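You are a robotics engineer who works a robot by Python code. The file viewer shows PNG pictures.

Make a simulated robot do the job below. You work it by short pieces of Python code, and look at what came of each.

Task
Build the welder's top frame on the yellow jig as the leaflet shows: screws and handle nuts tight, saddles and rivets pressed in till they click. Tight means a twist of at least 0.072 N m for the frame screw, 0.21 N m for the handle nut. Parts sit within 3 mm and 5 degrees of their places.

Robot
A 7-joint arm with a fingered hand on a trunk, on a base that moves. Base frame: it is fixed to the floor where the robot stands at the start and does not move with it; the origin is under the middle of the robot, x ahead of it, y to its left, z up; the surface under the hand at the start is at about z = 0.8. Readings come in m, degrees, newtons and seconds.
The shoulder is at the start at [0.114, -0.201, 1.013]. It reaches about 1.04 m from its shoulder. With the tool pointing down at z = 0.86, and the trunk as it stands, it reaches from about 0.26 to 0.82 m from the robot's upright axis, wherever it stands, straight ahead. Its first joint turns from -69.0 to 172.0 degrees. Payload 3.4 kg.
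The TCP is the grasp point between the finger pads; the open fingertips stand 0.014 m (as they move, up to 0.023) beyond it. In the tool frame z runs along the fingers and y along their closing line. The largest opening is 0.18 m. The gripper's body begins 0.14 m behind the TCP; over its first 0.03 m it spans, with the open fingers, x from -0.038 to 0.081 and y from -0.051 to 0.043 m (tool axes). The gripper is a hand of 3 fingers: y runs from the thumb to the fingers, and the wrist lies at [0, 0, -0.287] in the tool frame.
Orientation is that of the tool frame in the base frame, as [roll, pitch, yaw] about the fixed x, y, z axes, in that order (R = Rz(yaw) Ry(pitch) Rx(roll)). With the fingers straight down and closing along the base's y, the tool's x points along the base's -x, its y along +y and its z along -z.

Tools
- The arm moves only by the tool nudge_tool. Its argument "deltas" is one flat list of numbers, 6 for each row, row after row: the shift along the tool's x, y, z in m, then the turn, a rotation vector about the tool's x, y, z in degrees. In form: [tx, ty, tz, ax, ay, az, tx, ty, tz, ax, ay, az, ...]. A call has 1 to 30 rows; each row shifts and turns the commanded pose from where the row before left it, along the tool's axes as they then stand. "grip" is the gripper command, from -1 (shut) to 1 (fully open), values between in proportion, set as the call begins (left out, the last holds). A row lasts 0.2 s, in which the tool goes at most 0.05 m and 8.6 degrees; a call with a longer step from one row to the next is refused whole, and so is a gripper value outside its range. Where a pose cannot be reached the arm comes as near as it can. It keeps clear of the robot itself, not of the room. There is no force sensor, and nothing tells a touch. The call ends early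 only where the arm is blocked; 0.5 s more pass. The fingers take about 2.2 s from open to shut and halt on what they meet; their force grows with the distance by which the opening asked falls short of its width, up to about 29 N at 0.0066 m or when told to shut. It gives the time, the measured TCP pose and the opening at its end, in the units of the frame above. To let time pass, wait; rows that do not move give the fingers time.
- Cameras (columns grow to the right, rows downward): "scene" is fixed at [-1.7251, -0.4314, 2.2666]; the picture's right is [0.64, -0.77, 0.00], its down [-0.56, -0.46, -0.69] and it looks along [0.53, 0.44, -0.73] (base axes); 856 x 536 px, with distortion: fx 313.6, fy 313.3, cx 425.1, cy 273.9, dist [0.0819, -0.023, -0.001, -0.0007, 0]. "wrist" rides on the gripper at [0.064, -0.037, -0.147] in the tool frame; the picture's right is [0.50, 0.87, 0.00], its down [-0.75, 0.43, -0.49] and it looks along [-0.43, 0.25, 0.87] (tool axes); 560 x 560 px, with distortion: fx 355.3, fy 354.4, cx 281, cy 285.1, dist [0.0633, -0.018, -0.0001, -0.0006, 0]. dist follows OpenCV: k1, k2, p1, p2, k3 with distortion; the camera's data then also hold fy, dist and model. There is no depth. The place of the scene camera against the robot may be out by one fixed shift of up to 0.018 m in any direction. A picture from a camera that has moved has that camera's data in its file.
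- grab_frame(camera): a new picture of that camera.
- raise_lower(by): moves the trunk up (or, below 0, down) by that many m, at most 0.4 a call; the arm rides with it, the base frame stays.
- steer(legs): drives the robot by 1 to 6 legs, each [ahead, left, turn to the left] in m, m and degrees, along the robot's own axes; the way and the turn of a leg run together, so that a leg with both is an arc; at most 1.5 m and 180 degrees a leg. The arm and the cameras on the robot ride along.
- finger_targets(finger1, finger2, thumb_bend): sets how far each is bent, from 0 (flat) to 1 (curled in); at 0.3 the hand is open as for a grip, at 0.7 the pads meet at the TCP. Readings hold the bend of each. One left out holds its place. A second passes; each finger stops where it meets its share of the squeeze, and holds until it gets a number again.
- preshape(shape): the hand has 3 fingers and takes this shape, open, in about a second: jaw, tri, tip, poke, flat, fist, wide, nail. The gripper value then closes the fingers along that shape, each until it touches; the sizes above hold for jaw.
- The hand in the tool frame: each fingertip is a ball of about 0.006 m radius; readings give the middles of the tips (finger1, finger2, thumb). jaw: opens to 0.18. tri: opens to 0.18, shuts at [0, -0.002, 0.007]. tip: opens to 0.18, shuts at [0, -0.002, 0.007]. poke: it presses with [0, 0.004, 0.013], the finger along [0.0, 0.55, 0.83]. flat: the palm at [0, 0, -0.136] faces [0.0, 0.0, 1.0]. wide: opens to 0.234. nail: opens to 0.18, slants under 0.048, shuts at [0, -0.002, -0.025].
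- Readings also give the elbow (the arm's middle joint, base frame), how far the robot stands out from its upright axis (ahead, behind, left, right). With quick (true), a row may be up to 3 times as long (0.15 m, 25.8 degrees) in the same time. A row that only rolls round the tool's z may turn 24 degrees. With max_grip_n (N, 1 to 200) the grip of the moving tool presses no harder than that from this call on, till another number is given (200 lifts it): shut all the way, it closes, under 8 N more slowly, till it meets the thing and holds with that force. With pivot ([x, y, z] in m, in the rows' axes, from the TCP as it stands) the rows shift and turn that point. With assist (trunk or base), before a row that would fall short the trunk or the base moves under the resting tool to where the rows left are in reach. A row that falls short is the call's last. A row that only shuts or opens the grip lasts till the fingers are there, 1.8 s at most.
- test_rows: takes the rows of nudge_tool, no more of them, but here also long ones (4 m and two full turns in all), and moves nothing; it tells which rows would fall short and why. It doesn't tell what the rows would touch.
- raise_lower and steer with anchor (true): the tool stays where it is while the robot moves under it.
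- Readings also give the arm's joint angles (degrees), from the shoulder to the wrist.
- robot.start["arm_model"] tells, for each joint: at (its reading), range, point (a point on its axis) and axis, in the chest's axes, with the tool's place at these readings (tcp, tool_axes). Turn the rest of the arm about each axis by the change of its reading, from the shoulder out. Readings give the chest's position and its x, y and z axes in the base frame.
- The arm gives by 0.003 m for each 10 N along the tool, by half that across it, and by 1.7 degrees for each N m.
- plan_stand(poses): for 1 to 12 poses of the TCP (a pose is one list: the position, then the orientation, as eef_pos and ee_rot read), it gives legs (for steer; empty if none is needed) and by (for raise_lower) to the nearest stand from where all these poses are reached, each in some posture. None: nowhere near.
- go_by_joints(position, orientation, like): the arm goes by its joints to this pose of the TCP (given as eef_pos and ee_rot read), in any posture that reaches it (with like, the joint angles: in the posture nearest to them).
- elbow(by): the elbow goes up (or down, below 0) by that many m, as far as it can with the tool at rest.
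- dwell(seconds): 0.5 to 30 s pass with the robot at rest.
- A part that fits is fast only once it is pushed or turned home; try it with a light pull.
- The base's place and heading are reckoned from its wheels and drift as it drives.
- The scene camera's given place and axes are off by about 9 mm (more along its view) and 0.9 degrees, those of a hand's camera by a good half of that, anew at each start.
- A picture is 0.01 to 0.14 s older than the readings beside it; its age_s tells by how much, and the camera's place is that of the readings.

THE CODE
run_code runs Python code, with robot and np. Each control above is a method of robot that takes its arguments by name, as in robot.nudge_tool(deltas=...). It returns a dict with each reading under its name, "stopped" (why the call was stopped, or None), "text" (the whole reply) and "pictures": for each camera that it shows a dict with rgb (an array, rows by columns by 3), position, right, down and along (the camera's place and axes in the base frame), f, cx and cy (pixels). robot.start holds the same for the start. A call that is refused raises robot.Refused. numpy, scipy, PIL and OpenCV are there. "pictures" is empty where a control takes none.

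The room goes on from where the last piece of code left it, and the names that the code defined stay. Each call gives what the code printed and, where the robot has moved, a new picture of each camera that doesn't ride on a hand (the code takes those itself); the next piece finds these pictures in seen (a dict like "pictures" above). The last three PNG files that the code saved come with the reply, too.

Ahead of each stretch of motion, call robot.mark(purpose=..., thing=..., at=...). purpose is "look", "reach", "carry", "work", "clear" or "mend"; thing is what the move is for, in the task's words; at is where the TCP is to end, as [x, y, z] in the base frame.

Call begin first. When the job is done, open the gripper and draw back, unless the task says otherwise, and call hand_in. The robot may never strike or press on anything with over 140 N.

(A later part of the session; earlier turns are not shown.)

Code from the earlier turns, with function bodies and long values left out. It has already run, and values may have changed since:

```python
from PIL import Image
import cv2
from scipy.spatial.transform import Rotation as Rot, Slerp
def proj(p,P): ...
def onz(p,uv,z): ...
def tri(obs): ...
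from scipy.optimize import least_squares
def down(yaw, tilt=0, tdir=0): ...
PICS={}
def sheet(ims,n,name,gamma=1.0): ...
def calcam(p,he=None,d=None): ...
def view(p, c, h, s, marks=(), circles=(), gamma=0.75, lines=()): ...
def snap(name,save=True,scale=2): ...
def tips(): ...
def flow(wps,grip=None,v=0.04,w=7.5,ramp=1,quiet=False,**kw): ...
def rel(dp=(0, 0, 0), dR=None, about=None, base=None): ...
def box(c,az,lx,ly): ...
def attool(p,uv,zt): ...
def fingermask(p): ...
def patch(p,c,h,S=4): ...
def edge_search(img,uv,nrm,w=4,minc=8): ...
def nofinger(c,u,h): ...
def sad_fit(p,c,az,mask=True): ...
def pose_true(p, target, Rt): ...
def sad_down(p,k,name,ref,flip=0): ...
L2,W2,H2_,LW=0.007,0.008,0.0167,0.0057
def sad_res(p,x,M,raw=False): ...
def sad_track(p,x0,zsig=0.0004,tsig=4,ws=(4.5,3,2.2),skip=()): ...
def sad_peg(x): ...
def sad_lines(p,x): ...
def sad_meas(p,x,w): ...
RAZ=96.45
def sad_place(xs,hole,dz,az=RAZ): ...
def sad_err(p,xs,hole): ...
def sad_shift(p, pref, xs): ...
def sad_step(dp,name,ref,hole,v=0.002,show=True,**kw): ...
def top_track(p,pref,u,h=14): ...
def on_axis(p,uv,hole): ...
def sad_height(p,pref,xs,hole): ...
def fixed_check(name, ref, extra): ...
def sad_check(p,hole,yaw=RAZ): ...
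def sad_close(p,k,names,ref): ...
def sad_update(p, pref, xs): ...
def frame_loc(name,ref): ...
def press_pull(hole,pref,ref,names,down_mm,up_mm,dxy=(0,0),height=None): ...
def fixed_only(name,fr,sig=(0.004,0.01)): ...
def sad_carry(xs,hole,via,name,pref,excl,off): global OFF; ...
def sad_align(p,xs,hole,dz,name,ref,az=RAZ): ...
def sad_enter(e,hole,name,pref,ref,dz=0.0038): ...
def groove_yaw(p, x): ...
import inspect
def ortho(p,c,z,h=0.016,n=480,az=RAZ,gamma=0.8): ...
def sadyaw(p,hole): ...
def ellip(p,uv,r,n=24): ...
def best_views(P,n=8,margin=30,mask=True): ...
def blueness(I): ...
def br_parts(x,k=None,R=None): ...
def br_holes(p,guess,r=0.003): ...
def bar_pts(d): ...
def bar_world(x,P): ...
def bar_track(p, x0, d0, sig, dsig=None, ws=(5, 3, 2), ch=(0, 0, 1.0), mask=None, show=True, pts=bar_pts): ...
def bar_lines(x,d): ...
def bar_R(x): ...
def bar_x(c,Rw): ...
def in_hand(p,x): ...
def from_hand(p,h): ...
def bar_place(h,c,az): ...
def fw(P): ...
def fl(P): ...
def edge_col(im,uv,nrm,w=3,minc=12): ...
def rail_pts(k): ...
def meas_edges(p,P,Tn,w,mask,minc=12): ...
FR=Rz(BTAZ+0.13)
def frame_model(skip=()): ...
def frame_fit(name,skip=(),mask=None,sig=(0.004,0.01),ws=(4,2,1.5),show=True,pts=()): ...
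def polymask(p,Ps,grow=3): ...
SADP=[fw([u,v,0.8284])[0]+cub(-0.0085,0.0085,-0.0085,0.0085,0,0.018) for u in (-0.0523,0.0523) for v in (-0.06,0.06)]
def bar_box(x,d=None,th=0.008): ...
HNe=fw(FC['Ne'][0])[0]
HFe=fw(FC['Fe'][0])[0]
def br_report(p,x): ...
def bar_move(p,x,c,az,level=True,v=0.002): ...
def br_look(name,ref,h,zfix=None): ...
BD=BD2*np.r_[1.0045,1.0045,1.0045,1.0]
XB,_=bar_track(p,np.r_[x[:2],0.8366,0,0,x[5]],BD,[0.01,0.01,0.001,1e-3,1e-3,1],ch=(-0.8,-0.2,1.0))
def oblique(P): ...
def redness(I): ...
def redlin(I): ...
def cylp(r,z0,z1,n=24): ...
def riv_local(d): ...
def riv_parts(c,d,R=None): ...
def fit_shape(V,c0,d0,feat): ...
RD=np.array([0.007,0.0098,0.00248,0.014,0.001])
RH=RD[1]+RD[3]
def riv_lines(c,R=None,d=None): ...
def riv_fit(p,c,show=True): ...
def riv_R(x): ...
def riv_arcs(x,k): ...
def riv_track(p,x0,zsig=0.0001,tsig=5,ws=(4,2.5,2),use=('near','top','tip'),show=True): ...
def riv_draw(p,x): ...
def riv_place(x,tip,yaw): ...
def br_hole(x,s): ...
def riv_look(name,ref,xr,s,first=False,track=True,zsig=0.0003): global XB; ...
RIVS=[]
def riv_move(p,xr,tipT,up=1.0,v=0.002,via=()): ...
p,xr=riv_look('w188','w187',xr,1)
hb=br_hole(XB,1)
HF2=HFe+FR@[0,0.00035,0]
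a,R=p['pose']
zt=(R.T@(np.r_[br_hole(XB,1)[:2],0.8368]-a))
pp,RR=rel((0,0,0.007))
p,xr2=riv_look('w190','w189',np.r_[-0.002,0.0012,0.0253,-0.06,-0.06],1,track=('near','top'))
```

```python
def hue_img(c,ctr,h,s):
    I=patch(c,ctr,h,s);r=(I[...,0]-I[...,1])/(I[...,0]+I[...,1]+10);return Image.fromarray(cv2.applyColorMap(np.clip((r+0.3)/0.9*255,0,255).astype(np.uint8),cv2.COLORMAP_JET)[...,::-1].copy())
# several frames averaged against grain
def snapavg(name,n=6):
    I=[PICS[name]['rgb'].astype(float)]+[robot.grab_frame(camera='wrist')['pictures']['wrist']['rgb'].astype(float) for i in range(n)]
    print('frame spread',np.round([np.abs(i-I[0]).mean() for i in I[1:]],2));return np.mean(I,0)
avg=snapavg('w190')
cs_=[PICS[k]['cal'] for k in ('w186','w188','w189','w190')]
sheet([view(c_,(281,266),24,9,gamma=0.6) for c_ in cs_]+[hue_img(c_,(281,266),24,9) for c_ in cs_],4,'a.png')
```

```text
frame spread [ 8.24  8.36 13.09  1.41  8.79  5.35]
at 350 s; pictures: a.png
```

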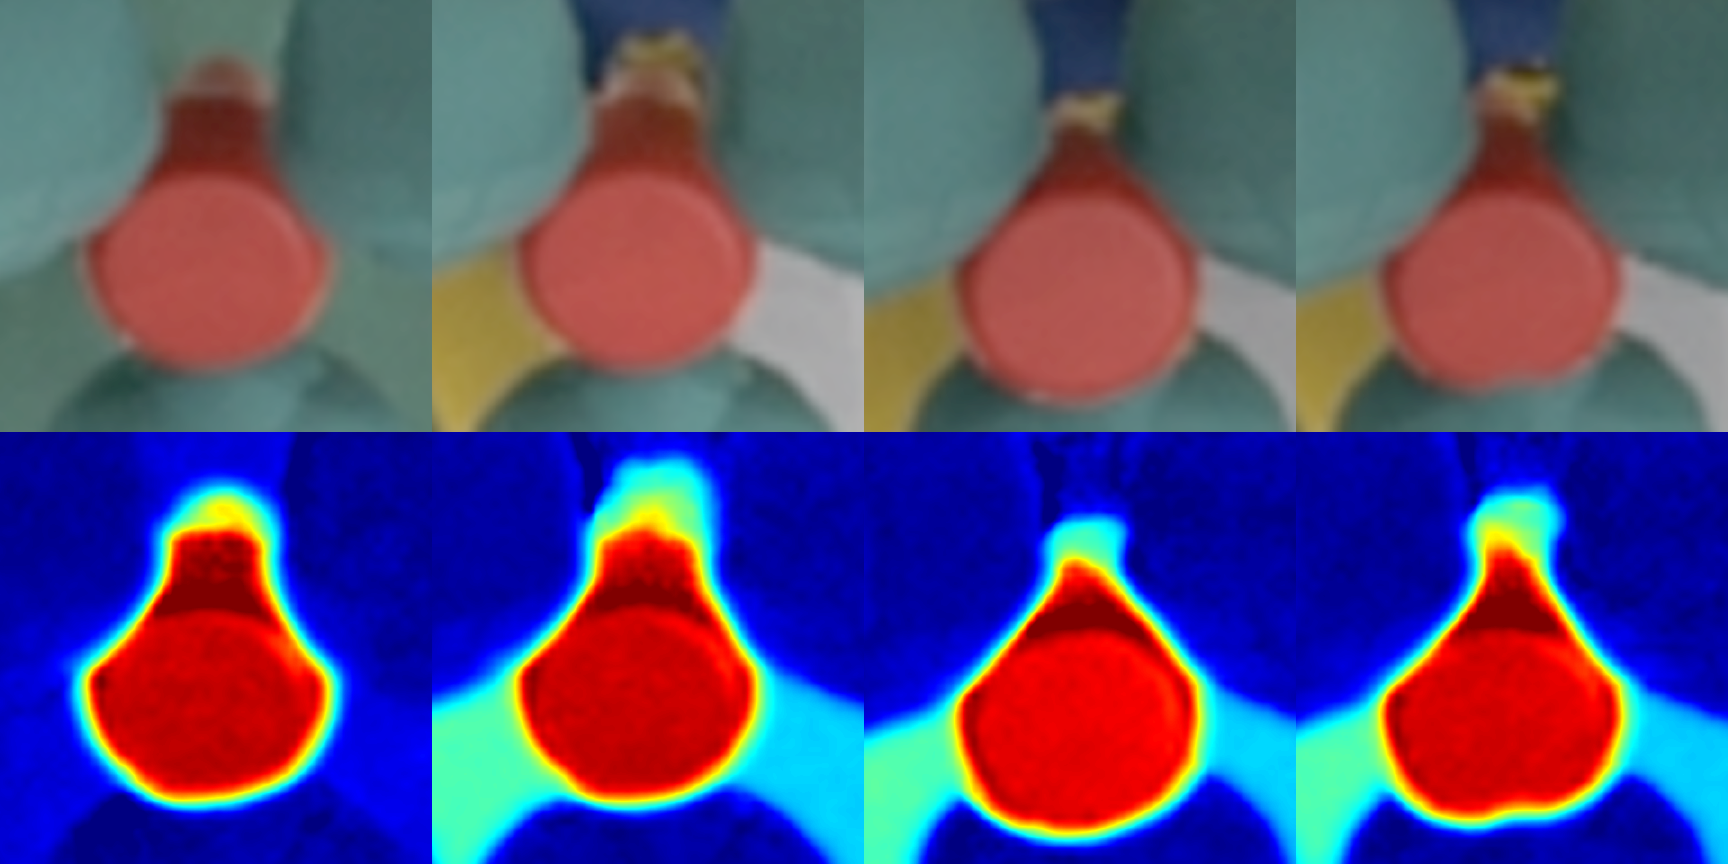

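```python
def riv_from(p,uv_tip,z,xg):
    x=riv_track(p,np.r_[xg[:2],z,xg[3:]],use=('near','top'),tsig=0.001,show=False);top=x[:3]+riv_R(x)[:,2]*RH
    tip=attool(p,np.array(uv_tip),z);n=(top-tip)/np.linalg.norm(top-tip);rv=np.cross([0,0,-1.],n);x=np.r_[tip,rv[:2]]
    print('  tip',np.round(tip*1000,2),'top',np.round(top*1000,2),'tilt',np.round(np.degrees(rv[:2]),1));return x
for z in (0.0253,0.0263):
    x_=riv_from(p,(278.3,255.9),z,xr2);a,R=p['pose'];print('   tip-hole',np.round((a+R@x_[:3]-br_hole(XB,1))@FR*1000,2),'lean',np.round(np.degrees((R@riv_R(x_)[:,2])@FR)[:2],1))
# saddle tops as landmarks
def sad_top(c,hole):
    a,R=c['pose'];x=np.r_[R.T@(hole+[0,0,0.001]-a),Rot.from_matrix(R.T@down(RAZ)).as_rotvec()]
    import io,contextlib
    with contextlib.redirect_stdout(io.StringIO()): x=sad_track(c,x,zsig=0.00002,tsig=0.05,skip=('b1','b2'))
    top=a+R@(x[:3]+Rot.from_rotvec(x[3:]).apply([0,0,-H2_]));return proj(c,top)[0]
SH={'Nf':[-0.0523,-0.06],'Ff':[0.0523,-0.0606],'Nd':[-0.0523,0.06],'Fd':[0.0523,0.0594]}
for k,ks in (('Nf',['w170','w175','w178','w181','w187','w188','w189','w190']),('Ff',['w165','w166','w170','w187','w188','w189','w190'])):
    h_=fw(SH[k]+[0.8284])[0];ob=[(PICS[n]['cal'],sad_top(PICS[n]['cal'],h_)) for n in ks]
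    print(k,[(n,np.round(fl(onz(c,u,0.846))[0,:2]*1000,2).tolist()) for n,(c,u) in zip(ks,ob)]);print(np.round(fl(tri(ob)[0])*1000,2))
```

```text
tip [-2.1  -1.03 25.3 ] top [-0.91 -0.91  1.52] tilt [ 0.3 -2.9]
   tip-hole [ 1.6  -1.45  3.45] lean [-4.3 -0.7]
  tip [-2.5 -0.8 26.3] top [-1.35 -0.62  2.52] tilt [ 0.4 -2.8]
   tip-hole [ 1.81 -1.03  2.45] lean [-4.3 -0.6]
Nf [('w170', [-52.08, -60.11]), ('w175', [-52.26, -59.65]), ('w178', [-52.37, -59.72]), ('w181', [-52.24, -59.58]), ('w187', [-51.98, -58.94]), ('w188', [-52.01, -58.87]), ('w189', [-51.95, -58.44]), ('w190', [-51.98, -58.36])]
[[-52.19 -59.17 845.72]]
Ff [('w165', [51.97, -60.92]), ('w166', [51.97, -60.84]), ('w170', [51.98, -60.87]), ('w187', [52.18, -59.58]), ('w188', [52.15, -59.53]), ('w189', [52.2, -59.19]), ('w190', [52.2, -59.3])]
[[ 53.   -59.1  842.26]]
at 350 s; pictures: none, as the robot has not moved
```

```python
STOP={'Nf':fw([-0.0522,-0.05985,0.846])[0],'Ff':fw([0.052,-0.06085,0.846])[0]}
def sad_pts(c):
    out=[];m=fingermask(c)
    for k,P in STOP.items():
        u=proj(c,P+box([0,0,0],RAZ,0.008,0.009))
        if all(4<a<555 and 4<b<555 and not m[int(b),int(a)] for a,b in u): out.append((P,sad_top(c,np.r_[P[:2],0.8284]),2.0))
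    return out
def refit(name,xr):
    global XB
    p=PICS[name]['cal'];a,R=p['pose'];rm=polymask(p,[np.vstack(riv_parts(a+R@xr[:3],RD,R@riv_R(xr)))]+RIVS,3)
    pts=sad_pts(p);p=frame_fit(name,skip=('Ne','Fe'),mask=fingermask(p)|rm|polymask(p,SADP+[bar_box(XB)],4),ws=(3,1.5),pts=pts)
    print('   saddle res',[np.round(proj(p,P)[0]-u,2).tolist() for P,u,w in pts])
    XB,_=bar_track(p,np.r_[XB[:2],0.8366,0,0,XB[5]],BD,[0.01,0.01,0.0002,3e-4,3e-4,1],ch=(-0.8,-0.2,1.0),mask=fingermask(p)|rm,show=False)
    print('  brace holes - rail holes: near',np.round((br_hole(XB,-1)-HNe)@FR*1000,2),'far',np.round((br_hole(XB,1)-HFe)@FR*1000,2),'hand',np.round(fl(p['pose'][0])[0]*1000,2));return p
for nm in ('w187','w188','w189','w190'): p=refit(nm,xr)
for z in (0.0253,0.0263):
    x_=riv_from(p,(278.3,255.9),z,xr2);a,R=p['pose'];print('   tip-hole',np.round((a+R@x_[:3]-br_hole(XB,1))@FR*1000,2),'lean',np.round(np.degrees((R@riv_R(x_)[:,2])@FR)[:2],1))
```

```text
frame w187 [ 0.86  2.87 -1.45  0.14  0.6   0.01] true-cmd [ 0.9  5.9 -1.7] No:33/0.06 Ni:25/0.08 Fi:42/0.14 Fo:35/0.11 LHF:20/0.22 Lb:8/0.15 Lo:8/0.22
   saddle res [[-0.76, -2.63]]
  brace holes - rail holes: near [0.07 0.19 8.43] far [0.09 2.02 8.43] hand [ 50.62   2.24 867.36]
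  frame w188 [ 0.77  3.98 -1.5   0.07  0.62 -0.14] true-cmd [ 0.8  6.2 -1.2] No:34/0.06 Ni:25/0.09 Fi:42/0.12 Fo:36/0.10 LHF:20/0.12 Lb:8/0.19 Lo:7/0.17
   saddle res [[-0.87, -2.85]]
  brace holes - rail holes: near [0.11 0.24 8.52] far [0.13 2.08 8.52] hand [ 50.71   1.31 866.91]
  frame w189 [ 0.86  3.85 -2.22 -0.02  0.76 -0.02] true-cmd [0.8 6.9 1.2] No:34/0.11 Ni:25/0.15 Fi:41/0.11 Fo:35/0.08 LHF:20/0.16 Lb:8/0.21 Lo:7/0.16
   saddle res [[-1.15, -3.69]]
  brace holes - rail holes: near [0.07 0.7  8.36] far [0.1  2.47 8.36] hand [ 50.64   0.04 861.31]
  frame w190 [ 1.53  3.7  -1.79 -0.09  0.5  -0.15] true-cmd [ 1.3  6.2 -1.7] No:34/0.10 Ni:26/0.13 Fi:43/0.17 Fo:35/0.09 LHF:20/0.20 Lb:8/0.17 Lo:7/0.17
   saddle res [[-1.01, -3.35]]
  brace holes - rail holes: near [0.35 0.77 8.29] far [0.38 1.47 8.3 ] hand [ 51.05  -0.71 865.4 ]
  tip [-2.1  -1.03 25.3 ] top [-0.91 -0.91  1.52] tilt [ 0.3 -2.9]
   tip-hole [ 1.59 -1.46  3.49] lean [-4.3 -0.7]
  tip [-2.5 -0.8 26.3] top [-1.35 -0.62  2.52] tilt [ 0.4 -2.8]
   tip-hole [ 1.8  -1.04  2.49] lean [-4.4 -0.6]
at 350 s; pictures: none, as the robot has not moved
```

```python
src=inspect.getsource(frame_fit).replace("np.concatenate(res(c))/0.3,","rob(np.concatenate(res(c))/0.3),").replace(",loss='cauchy',f_scale=1.5)",")")
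def rob(r,s=1.5): return np.sign(r)*s*np.sqrt(np.log1p((r/s)**2))
exec(src)
def sad_pts(c):
    out=[];m=fingermask(c)
    for k,P in STOP.items():
        u=proj(c,P+box([0,0,0],RAZ,0.007,0.008))
        if all(1<a<558 and 1<b<558 and not m[int(b),int(a)] for a,b in u): out.append((P,sad_top(c,np.r_[P[:2],0.8284]),1.5))
    return out
for nm in ('w187','w188','w189','w190'): p=refit(nm,xr)
for z in (0.0253,0.0263):
    x_=riv_from(p,(278.3,255.9),z,xr2);a,R=p['pose'];print('   tip-hole',np.round((a+R@x_[:3]-br_hole(XB,1))@FR*1000,2),'lean',np.round(np.degrees((R@riv_R(x_)[:,2])@FR)[:2],1))
```

```text
frame w187 [ 0.59  1.7  -0.85  0.37  0.16  0.  ] true-cmd [ 0.6  4.8 -1.1] No:33/0.20 Ni:26/0.12 Fi:41/0.18 Fo:36/0.19 LHF:20/0.15 Lb:8/0.38 Lo:8/0.16
   saddle res [[-0.05, -0.19]]
  brace holes - rail holes: near [ 0.06 -0.94  8.47] far [0.08 1.2  8.47] hand [ 50.21   1.11 867.96]
  frame w188 [ 0.52  2.86 -0.83  0.27  0.18 -0.16] true-cmd [ 0.5  5.1 -0.5] No:33/0.09 Ni:24/0.17 Fi:44/0.21 Fo:35/0.25 LHF:20/0.10 Lb:8/0.32 Lo:7/0.11
   saddle res [[0.26, 0.28], [-0.16, -0.53]]
  brace holes - rail holes: near [ 0.15 -0.86  8.71] far [0.17 1.24 8.71] hand [ 50.33   0.22 867.58]
  frame w189 [ 0.55  2.36 -1.34  0.25  0.16 -0.04] true-cmd [0.5 5.4 2.1] No:32/0.12 Ni:24/0.19 Fi:44/0.16 Fo:35/0.24 LHF:20/0.13 Lb:8/0.38 Lo:7/0.09
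   saddle res [[0.24, 0.24], [-0.19, -0.51]]
  brace holes - rail holes: near [ 0.02 -0.74  8.39] far [0.04 1.45 8.4 ] hand [ 50.16  -1.41 862.19]
  frame w190 [ 1.09  2.18 -0.84  0.19 -0.19 -0.17] true-cmd [ 0.8  4.7 -0.7] No:32/0.21 Ni:25/0.18 Fi:42/0.23 Fo:36/0.26 LHF:20/0.18 Lb:8/0.33 Lo:7/0.04
   saddle res [[0.18, 0.05], [-0.16, -0.25]]
  brace holes - rail holes: near [ 0.3  -0.7   8.31] far [0.33 0.46 8.32] hand [ 50.44  -2.17 866.35]
  tip [-2.1  -1.03 25.3 ] top [-0.91 -0.91  1.52] tilt [ 0.3 -2.9]
   tip-hole [ 1.35 -1.83  4.46] lean [-5.1 -0.9]
  tip [-2.5 -0.8 26.3] top [-1.35 -0.62  2.52] tilt [ 0.4 -2.8]
   tip-hole [ 1.57 -1.41  3.47] lean [-5.1 -0.8]
at 350 s; pictures: none, as the robot has not moved
```

```python
xr=riv_from(p,(278.3,255.9),0.0258,xr2)
def riv_look2(name,ref):
    p=snap(name,False);q=PICS[ref];a0,R0=q['pose'];d=np.r_[q['cal']['pose'][0]-a0,Rot.from_matrix(q['cal']['pose'][1]@R0.T).as_rotvec()];p=PICS[name]['cal']=calcam(PICS[name],None,d)
    a,R=p['pose'];p=frame_fit(name,skip=('Ne','Fe'),mask=fingermask(p)|polymask(p,SADP+[bar_box(XB)]+RIVS,4),ws=(6,3),show=False)
    return refit(name,xr)
def riv_show(p,xr,s,prev=None):
    a,R=p['pose'];tip=a+R@xr[:3];H=HFe if s>0 else HNe
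    print('  tip - brace hole (u,v,z)',np.round((tip-br_hole(XB,s))@FR*1000,2),'tip - rail hole',np.round((tip-H)@FR*1000,2),'lean',np.round(np.degrees((R@riv_R(xr)[:,2])@FR)[:2],1))
    sheet([view(p,(281,266),24,12,gamma=0.6,lines=riv_draw(p,xr)+bar_lines(XB,BD)),view(p,(281,266),24,12,gamma=0.6)]+([view(PICS[prev]['cal'],(281,266),24,12,gamma=0.6)] if prev else []),3 if prev else 2,'a.png')
hb=br_hole(XB,1);aim=hb+0.4*(HFe-hb)
riv_move(p,xr,np.r_[aim[:2],0.8367+0.0015],up=1.0,v=0.002)
p=riv_look2('w191','w190');tips();riv_show(p,xr,1,'w190')
```

```text
tip [-2.3  -0.92 25.8 ] top [-1.13 -0.77  2.02] tilt [ 0.4 -2.8]
w191 pose [0.5346 0.1464 0.8653] yaw 44.93 tilt [-1.95 -2.04] | meas-cmd [1.  1.8 0.5] [-0.17 -0.34 -0.13]
  frame w191 [ 0.14  3.1  -0.42  0.3  -0.07 -0.12] true-cmd [1.1 4.9 0. ] No:32/0.22 Ni:24/0.16 Fi:44/0.30 Fo:35/0.31 LHF:20/0.21 Lb:9/0.34 Lo:8/0.11
   saddle res [[0.23, 0.04], [-0.04, -0.27]]
  brace holes - rail holes: near [ 0.29 -0.75  8.4 ] far [0.32 0.26 8.41] hand [ 51.43  -0.21 864.84]
   tips [[6.9, 5.1, 7.0], [-10.2, 4.8, 6.7], [-0.4, -10.0, 6.1]] bend [0.69, 0.68, 0.67] w 0.0101
  tip - brace hole (u,v,z) [0.32 0.14 2.16] tip - rail hole [ 0.64  0.4  10.57] lean [-0.4  0. ]
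at 351 s; pictures: scene, a.png
```

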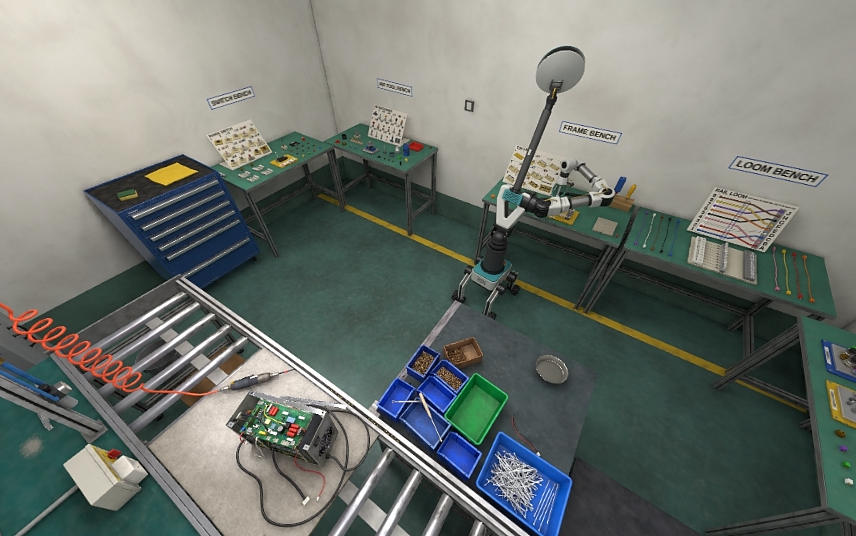

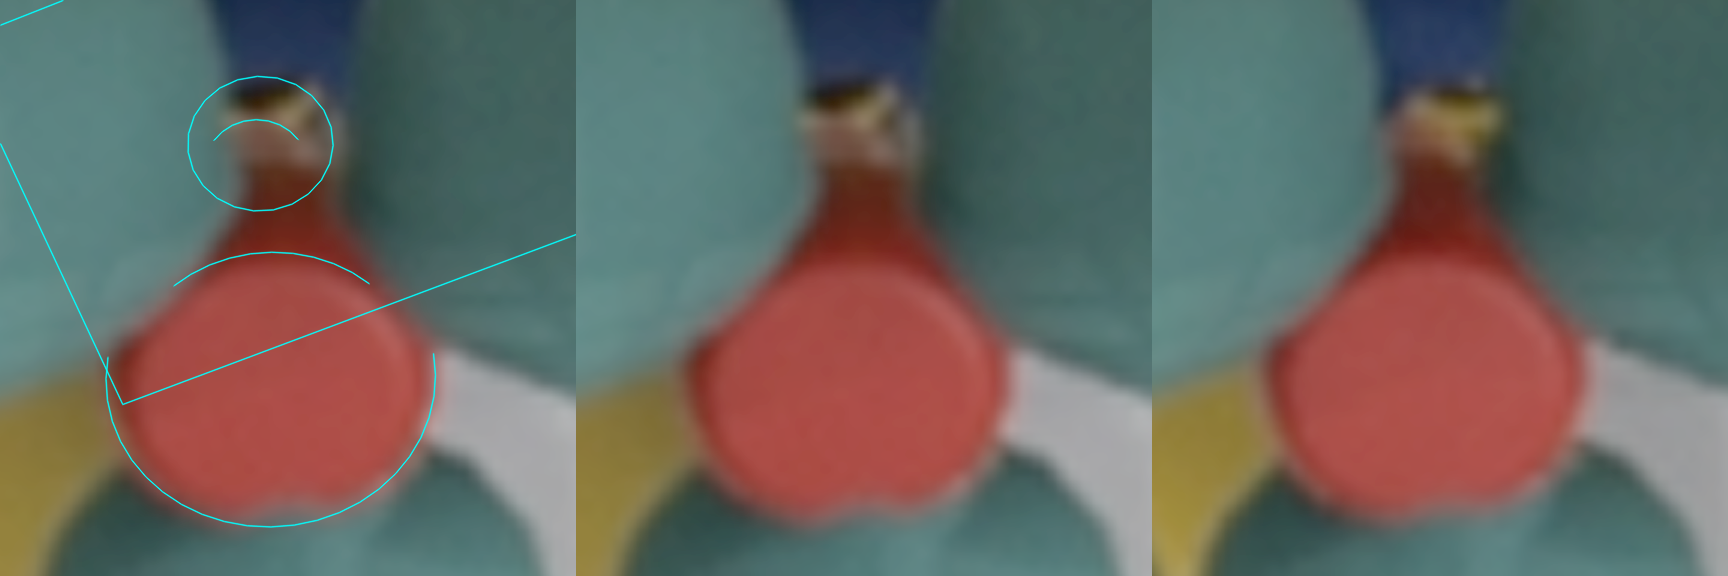

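```python
xr=riv_from(p,(277.9,256.4),0.0258,xr);riv_show(p,xr,1)
hb=br_hole(XB,1);aim=hb+0.4*(HFe-hb)
riv_move(p,xr,np.r_[aim[:2],0.8367+0.0006],up=0,v=0.001)
p=riv_look2('w192','w191');tips();riv_show(p,xr,1,'w191')
```

```text
tip [-2.67 -0.95 25.8 ] top [-1.17 -0.62  2.03] tilt [ 0.8 -3.6]
  tip - brace hole (u,v,z) [0.64 0.34 2.14] tip - rail hole [ 0.96  0.6  10.55] lean [-1.3 -0.1]
w192 pose [0.5341 0.1456 0.8646] yaw 45.03 tilt [-2.04 -2.03] | meas-cmd [1.2 1.5 1.4] [-0.16 -0.25 -0.04]
  frame w192 [-0.    3.01 -0.89  0.24 -0.15 -0.18] true-cmd [1.2 4.5 0.5] No:31/0.23 Ni:23/0.19 Fi:45/0.34 Fo:36/0.31 LHF:20/0.14 Lb:9/0.27 Lo:8/0.09
   saddle res [[0.24, 0.07], [-0.0, -0.32]]
  brace holes - rail holes: near [ 0.31 -0.77  8.47] far [0.35 0.33 8.48] hand [ 50.73  -1.06 863.67]
   tips [[6.9, 5.1, 7.0], [-10.2, 4.8, 6.7], [-0.4, -10.0, 6.1]] bend [0.69, 0.68, 0.67] w 0.0101
  tip - brace hole (u,v,z) [-0.08 -0.6   0.9 ] tip - rail hole [ 0.26 -0.28  9.37] lean [-1.2 -0. ]
at 352 s; pictures: scene, a.png
```

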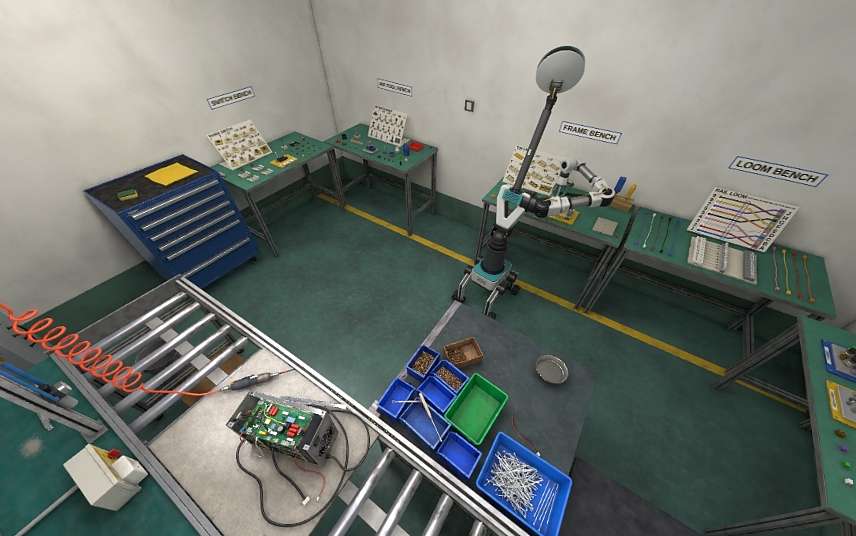

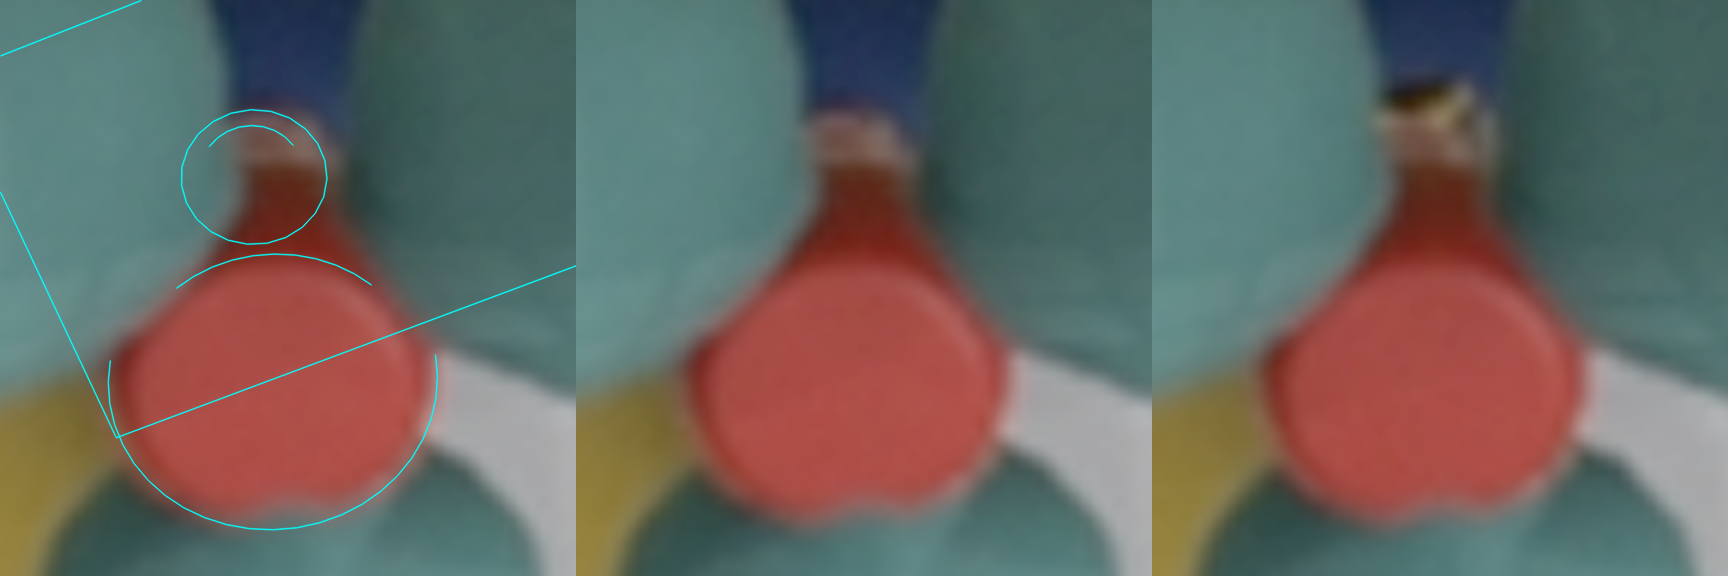

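```python
xr=riv_from(p,(278.1,255.9),0.0258,xr);riv_show(p,xr,1)
d=FR@np.array([0.0001,0.00065,0]);p1,RR=rel(d);p2,_=rel(d+[0,0,-0.0016]);flow([(p1,RR,0.001),(p2,RR,0.001)],ramp=0,quiet=True)
p=riv_look2('w193','w192');tips();riv_show(p,xr,1,'w192');riv_track(p,xr,use=('near','top'),tsig=0.001)
```

```text
tip [-2.36 -1.01 25.8 ] top [-1.29 -0.54  2.05] tilt [ 1.1 -2.6]
  tip - brace hole (u,v,z) [-0.3  -0.84  0.91] tip - rail hole [ 0.05 -0.52  9.39] lean [-0.6  0.9]
w193 pose [0.5331 0.1472 0.863 ] yaw 44.92 tilt [-1.94 -2.08] | meas-cmd [0.2 2.4 1.5] [-0.21 -0.36 -0.15]
  frame w193 [ 0.53  2.23 -1.17  0.27  0.07 -0.11] true-cmd [0.8 4.7 0.3] No:32/0.12 Ni:24/0.17 Fi:46/0.35 Fo:35/0.32 LHF:20/0.16 Lb:8/0.29 Lo:7/0.09
   saddle res [[0.38, 0.33], [-0.15, -0.58]]
  brace holes - rail holes: near [ 0.45 -0.66  8.71] far [0.48 0.3  8.72] hand [ 50.39  -0.16 861.85]
   tips [[5.4, 3.0, 6.4], [-9.1, 4.9, 5.8], [-0.5, -8.5, 6.7]] bend [0.7, 0.69, 0.68] w 0.0093
  tip - brace hole (u,v,z) [-0.84  0.08 -1.15] tip - rail hole [-0.35  0.38  7.57] lean [-0.5  0.9]
  rivet tip in tool [-2.25 -1.39 25.8 ] tilt [ 1.1 -2.6] top [-1.19 -0.91  2.03] {'near': (20, 0.42), 'top': (10, 0.32)}
at 353 s; pictures: scene, a.png
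```

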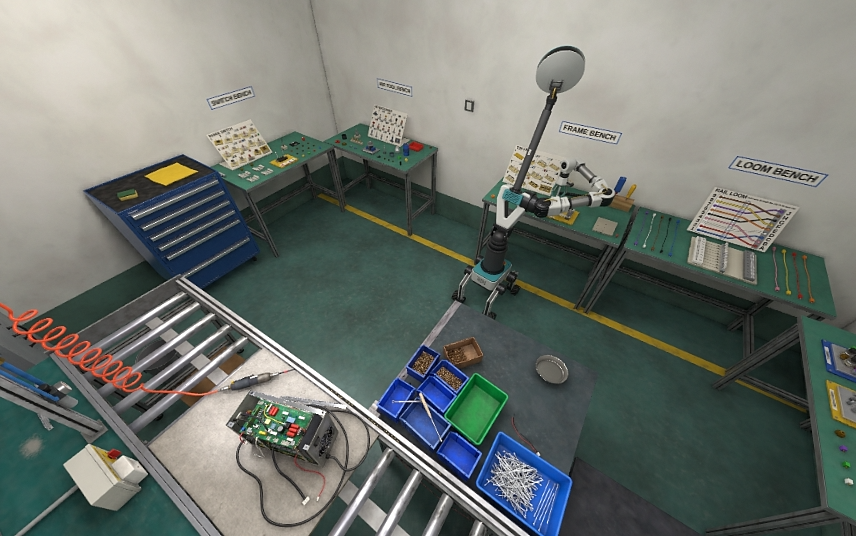

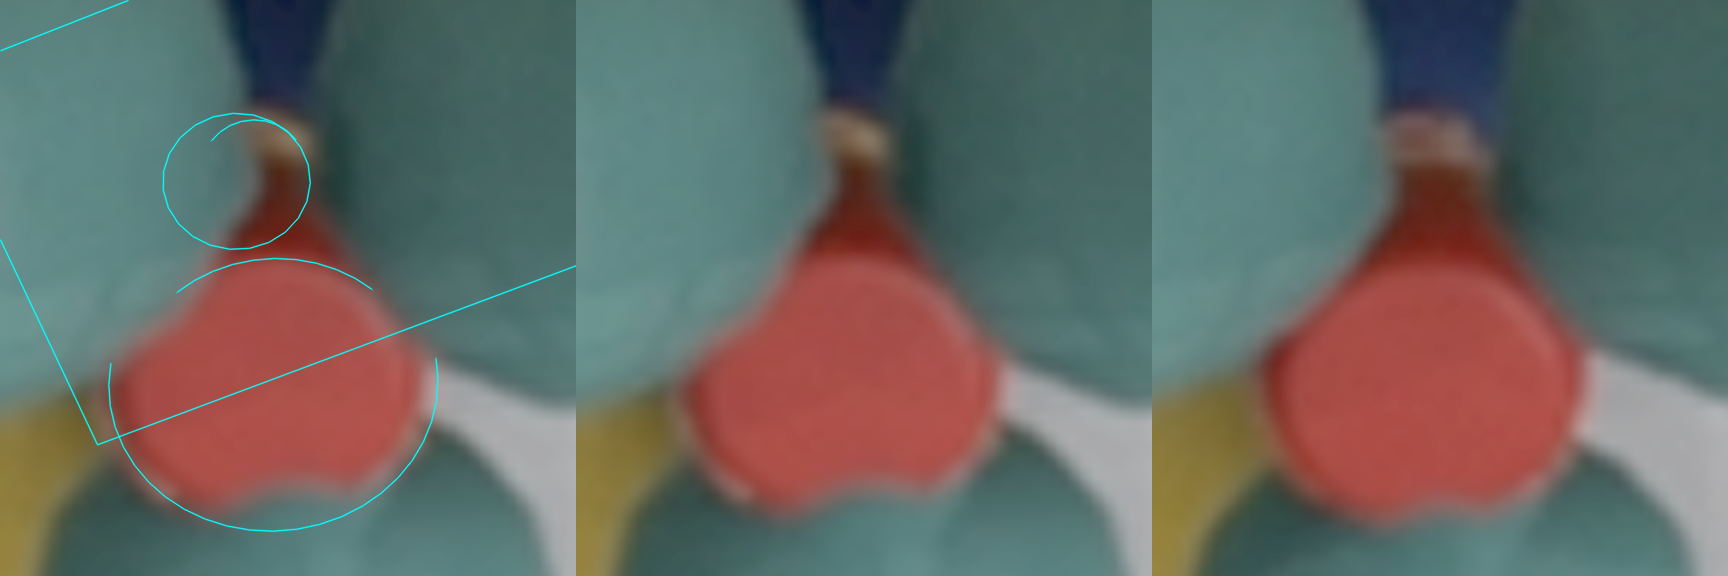

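```python
robot.mark(purpose='carry',thing='rivet',at=[0.5345,0.149,0.853])
d=FR@np.array([0.0003,-0.0003,0]);p1,RR=rel(d+[0,0,-0.0015]);p2,_=rel(d+[0,0,-0.0045]);flow([(p1,RR,0.0015),(p2,RR,0.0015)],ramp=0,quiet=True)
p=riv_look2('w194','w193');tips();riv_show(p,xr,1,'w193');riv_track(p,xr,use=('near','top'),tsig=0.001)
```

```text
w194 pose [0.5336 0.1473 0.8571] yaw 44.86 tilt [-1.97 -1.91] | meas-cmd [0.4 2.7 0.1] [-0.04 -0.33 -0.21]
  frame w194 [ 0.26  2.33 -0.3   0.11  0.02 -0.07] true-cmd [ 0.6  5.1 -0.2] No:32/0.14 Ni:25/0.17 Fi:45/0.38 Fo:35/0.39 LHF:20/0.18 Lb:7/0.27 Lo:7/0.16
   saddle res [[0.36, 0.24], [-0.11, -0.49]]
  brace holes - rail holes: near [ 0.47 -0.66  8.51] far [0.5  0.06 8.51] hand [ 50.62  -0.06 856.82]
   tips [[5.4, 3.0, 6.4], [-8.5, 5.6, 5.6], [-0.5, -8.5, 6.7]] bend [0.7, 0.69, 0.68] w 0.0091
  tip - brace hole (u,v,z) [-0.61  0.43 -5.98] tip - rail hole [-0.11  0.48  2.53] lean [-0.5  0.9]
  rivet tip in tool [-2.09 -1.92 25.8 ] tilt [ 1.1 -2.6] top [-1.03 -1.44  2.03] {'near': (18, 0.39), 'top': (10, 0.3)}
at 354 s; pictures: scene, a.png
```

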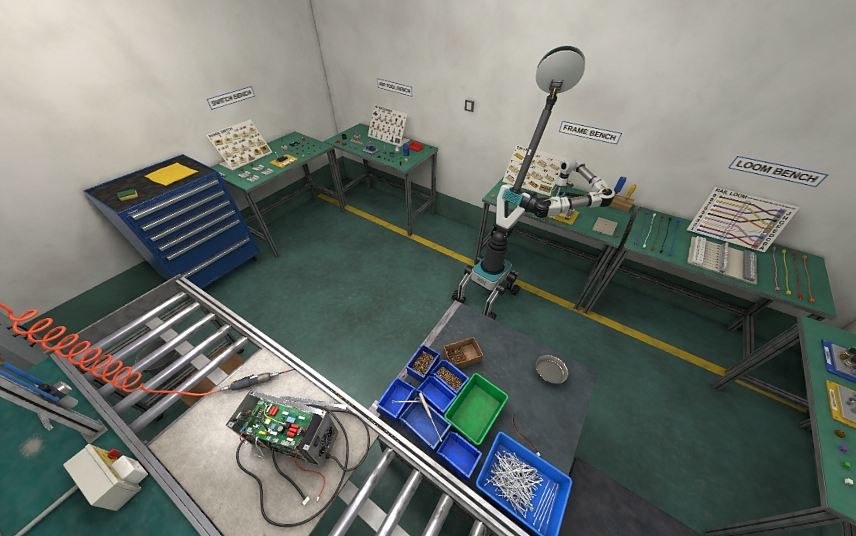

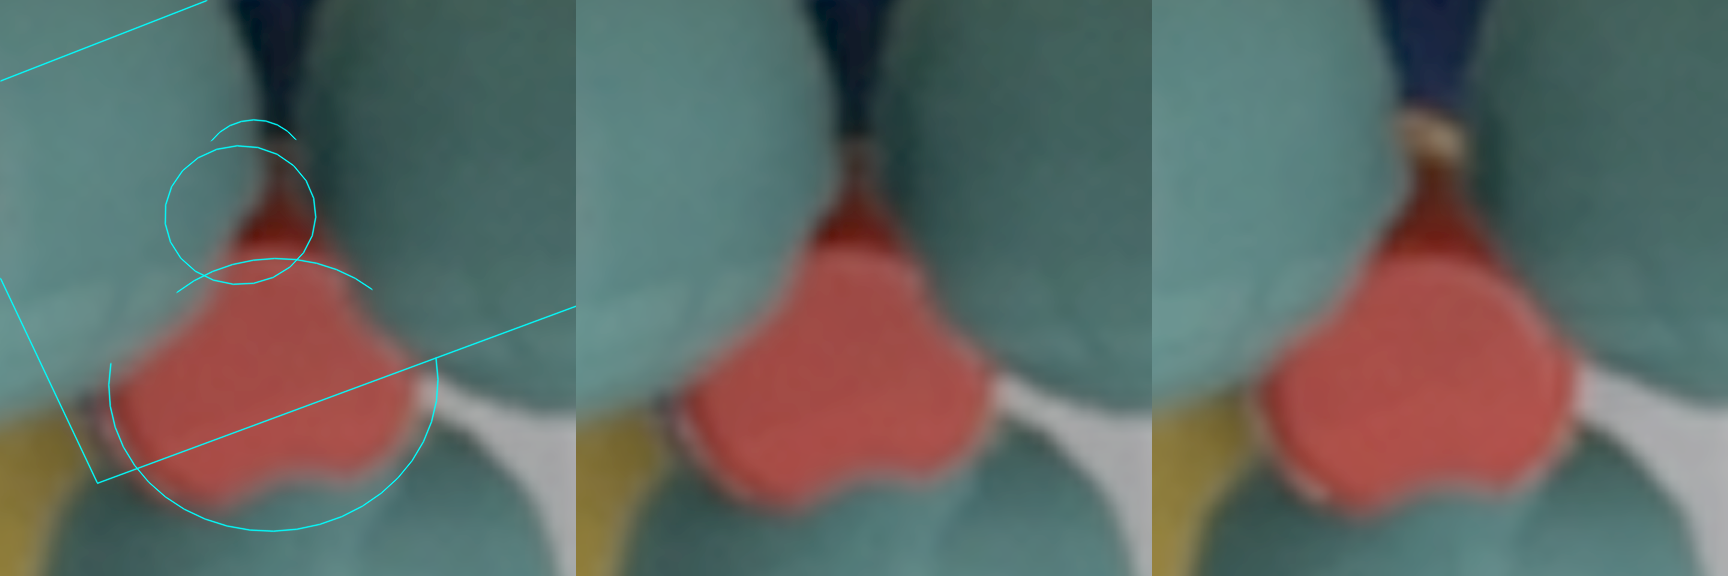

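```python
def head_centre(p,uv0,r=0.00665,show=False):
    # centre of the head's top from the arcs that the fingers leave free
    im=p['rgb'].astype(float);a,R=p['pose'];C=a+R@attool(p,np.array(uv0),0.005)
    arcs=[(np.r_[np.linspace(35,95,9),np.linspace(-90,-40,8)],0.0068,-0.0009,im[...,0]-im[...,1]),(np.linspace(168,192,5),0.00615,0,im[...,0])]
    e1=R@np.array([np.cos(np.radians(-150)),-np.sin(np.radians(-150)),0]);e1[2]=0;e1/=np.linalg.norm(e1);e2=np.cross([0,0,1.],e1)
    for w in (3,2,1.6):
        M=[]
        for t,rr,dz,g in arcs:
            t=np.radians(t);E=np.outer(np.cos(t),e1)+np.outer(np.sin(t),e2);D=rr*E+[0,0,dz];u=proj(p,C+D);n=proj(p,C+D+E*1e-4)-u;n/=np.linalg.norm(n,axis=1)[:,None];e,ok=edge_search(g,u,n,w,8);M.append((D[ok],e[ok],n[ok]))
        f=lambda z:np.concatenate([((proj(p,C+[z[0],z[1],0]+D)-e)*n).sum(1)-z[2] for D,e,n in M]+[[z[2]/0.6*0.25]])/0.25
        z=least_squares(f,[0,0,0.2],x_scale=[1e-3,1e-3,1],loss='cauchy').x;C=C+[z[0],z[1],0]
    return proj(p,C)[0],[C+m[0] for m in M]
def riv_height(p,H,uv0=(279.5,272)):
    u,L=head_centre(p,uv0);z,lat=on_axis(p,u,H);a,R=p['pose'];print('  head',np.round(u,2),'top over seat %.2f'%((z-0.8465)*1000),'lateral',np.round(lat*1000,2),'top under TCP %.2f'%((a[2]-z)*1000));return z,L
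ims=[]
for k in ('w188','w189','w190','w192','w193','w194'):
    c=PICS[k]['cal'];z,L=riv_height(c,(br_hole(XB,1)+HFe)/2);ims.append(view(c,(281,266),24,9,gamma=0.6,marks=np.vstack(L)))
sheet(ims,3,'a.png')
```

```text
head [279.83 271.92] top over seat 17.17 lateral [-0.93  0.33] top under TCP 3.91
  head [280.5  275.01] top over seat 12.07 lateral [-0.83  0.3 ] top under TCP 3.62
  head [279.81 274.35] top over seat 14.59 lateral [ 0.08 -0.03] top under TCP 5.26
  head [279.8  274.96] top over seat 14.30 lateral [-0.35  0.08] top under TCP 2.87
  head [279.34 274.26] top over seat 13.20 lateral [-0.76  0.16] top under TCP 2.16
  head [278.71 273.69] top over seat 7.81 lateral [-0.29  0.06] top under TCP 2.50
at 354 s; pictures: a.png
```

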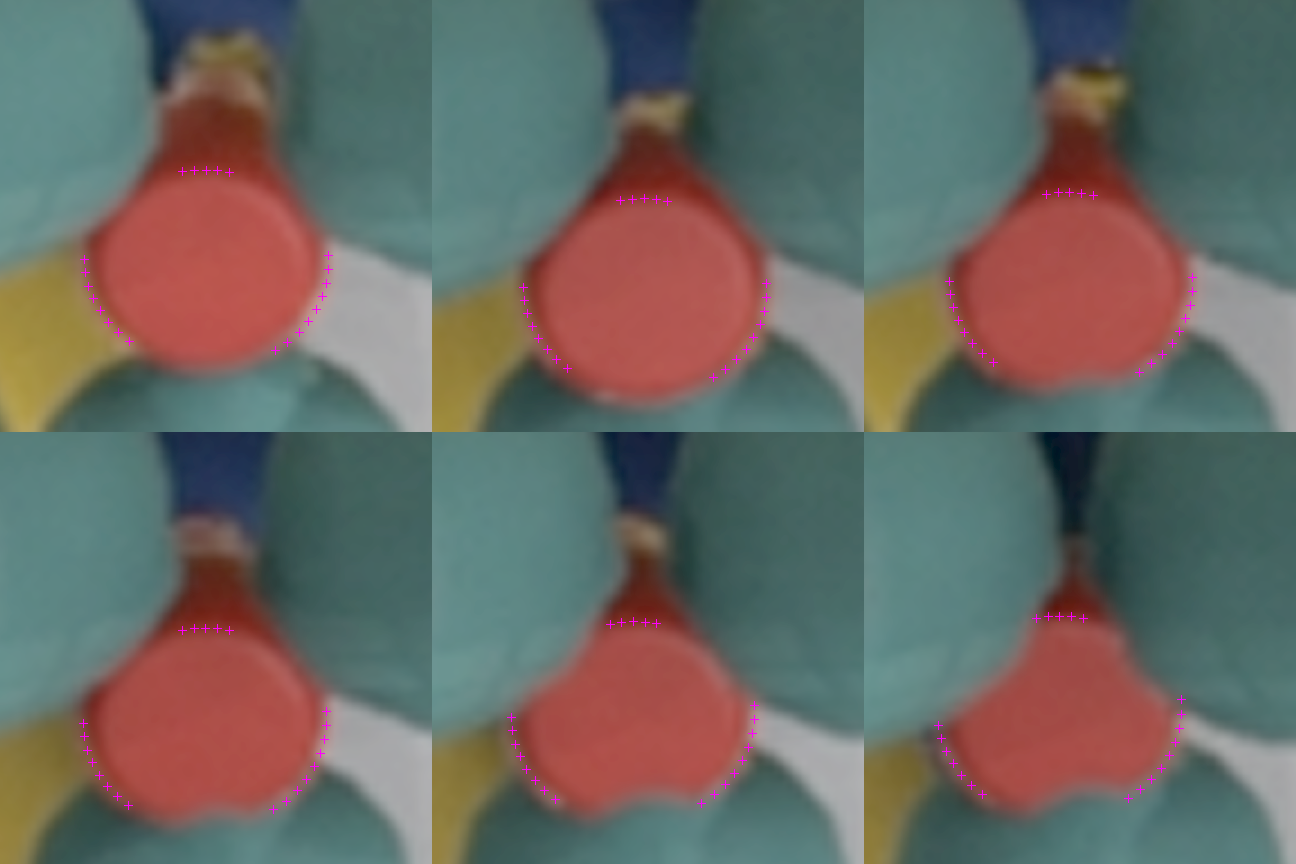

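```python
p2,RR=rel(FR@np.array([0.0,-0.0001,-0.004]));flow([(p2,RR,0.0014)],ramp=0,quiet=True)
p=riv_look2('w195','w194');tips();z,L=riv_height(p,(br_hole(XB,1)+HFe)/2,(278.7,273.7))
sheet([view(c_,(281,266),34,9,gamma=0.6) for c_ in (PICS['w194']['cal'],p)],2,'a.png')
```

```text
w195 pose [0.5346 0.147  0.8541] yaw 44.93 tilt [-2.04 -1.99] | meas-cmd [1.3 2.5 1.1] [-0.12 -0.26 -0.14]
  frame w195 [ 0.    2.26 -1.21  0.19 -0.08 -0.1 ] true-cmd [ 1.3  4.8 -0.2] No:32/0.16 Ni:25/0.16 Fi:48/0.31 Fo:34/0.34 LHF:20/0.15 Lb:7/0.34 Lo:6/0.15
   saddle res [[0.27, 0.08], [-0.03, -0.29]]
  brace holes - rail holes: near [ 0.55 -0.7   8.48] far [ 0.58 -0.11  8.48] hand [ 51.24  -0.49 852.89]
   tips [[5.4, 3.0, 6.4], [-8.5, 5.6, 5.6], [-0.5, -8.5, 6.7]] bend [0.7, 0.69, 0.68] w 0.0087
  head [278.81 274.15] top over seat 4.14 lateral [ 0.32 -0.07] top under TCP 2.26
at 355 s; pictures: scene, a.png
```

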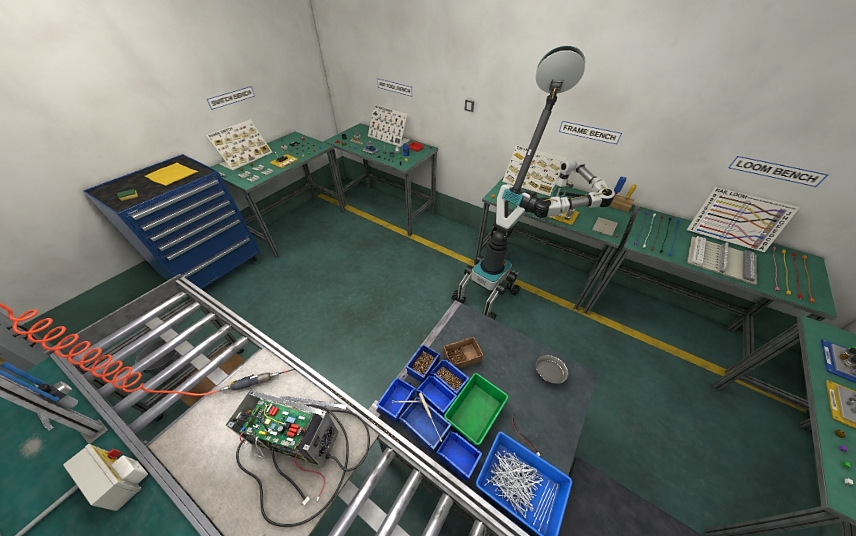

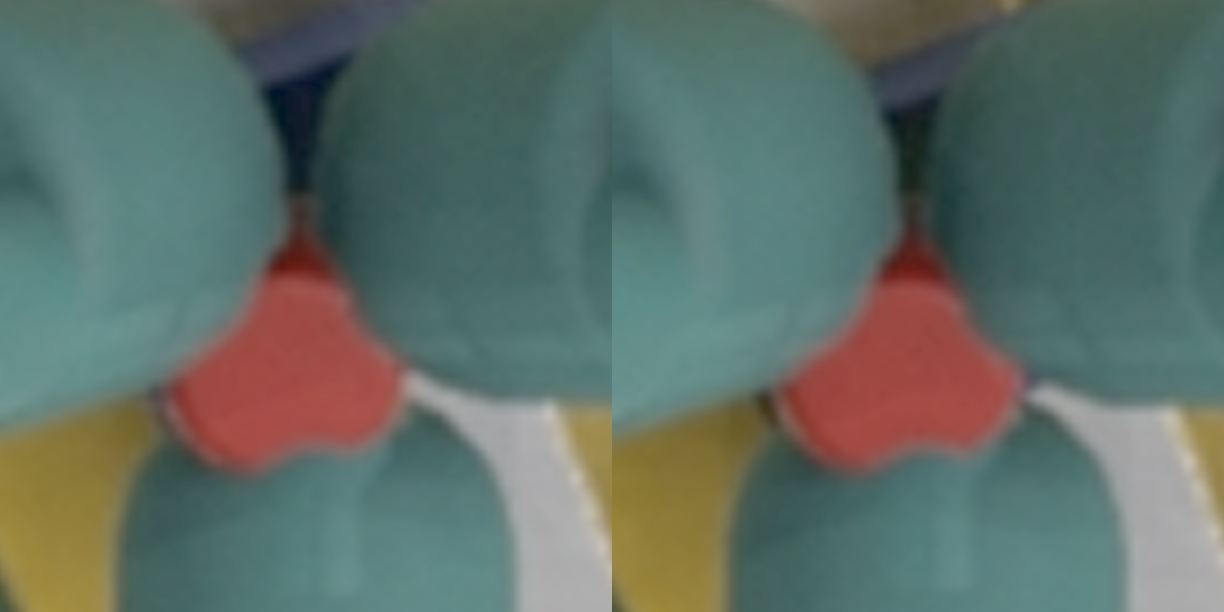

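```python
robot.mark(purpose='work',thing='rivet',at=[0.5345,0.149,0.8485])
d=FR@np.array([-0.0007,0,0]);p1,RR=rel(d+[0,0,-0.002]);p2,_=rel(d+[0,0,-0.0088]);flow([(p1,RR,0.0015),(p2,RR,0.0015)],ramp=0,quiet=True)
p=riv_look2('w196','w195');tips();z,L=riv_height(p,HFe,(278.7,274.5))
sheet([view(c_,(281,266),34,9,gamma=0.6) for c_ in (PICS['w195']['cal'],p)],2,'a.png')
```

```text
w196 pose [0.5339 0.1466 0.8522] yaw 44.86 tilt [-1.74 -1.99] | meas-cmd [1.4 2.2 7.9] [-0.12 -0.56 -0.21]
code181:25: RuntimeWarning: invalid value encountered in divide
  u=proj(p,o+np.array([A_,B_])@Rw.T);T=u[1]-u[0];n=np.array([T[1],-T[0]]);n/=np.linalg.norm(n);n*=np.sign(n@N);d=(e-u[0])@n
code183:12: RuntimeWarning: invalid value encountered in divide
  g=im@(d/np.linalg.norm(d));e,ok=edge_search(g,u,np.tile(N,(n,1)),w,6);M.append((A_,B_,nm,e[ok],N))
code183:7: RuntimeWarning: invalid value encountered in divide
  P=o+(A_+t*(B_-A_))@Rw.T;u=proj(p,P);T=u[-1]-u[0];N=np.array([T[1],-T[0]]);N/=np.linalg.norm(N)
  frame w196 [-10.79 114.43  -0.99   0.23   3.48   1.32] true-cmd [ -9.4 116.6   6.9] Ni:13/0.46 Fi:8/1.21 LHN:6/0.44
   saddle res [[-0.03, 0.05]]
  brace holes - rail holes: near [ 2.4  -2.66  8.2 ] far [2.36 1.88 8.2 ] hand [ 52.72 111.82 851.18]
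   tips [[5.1, 3.4, 5.7], [-8.4, 4.3, 6.0], [-0.5, -8.5, 6.7]] bend [0.7, 0.69, 0.68] w 0.0101
  head [278.82 274.37] top over seat 237.00 lateral [-19.18   1.44] top under TCP -232.32
at 356 s; pictures: scene, a.png
```

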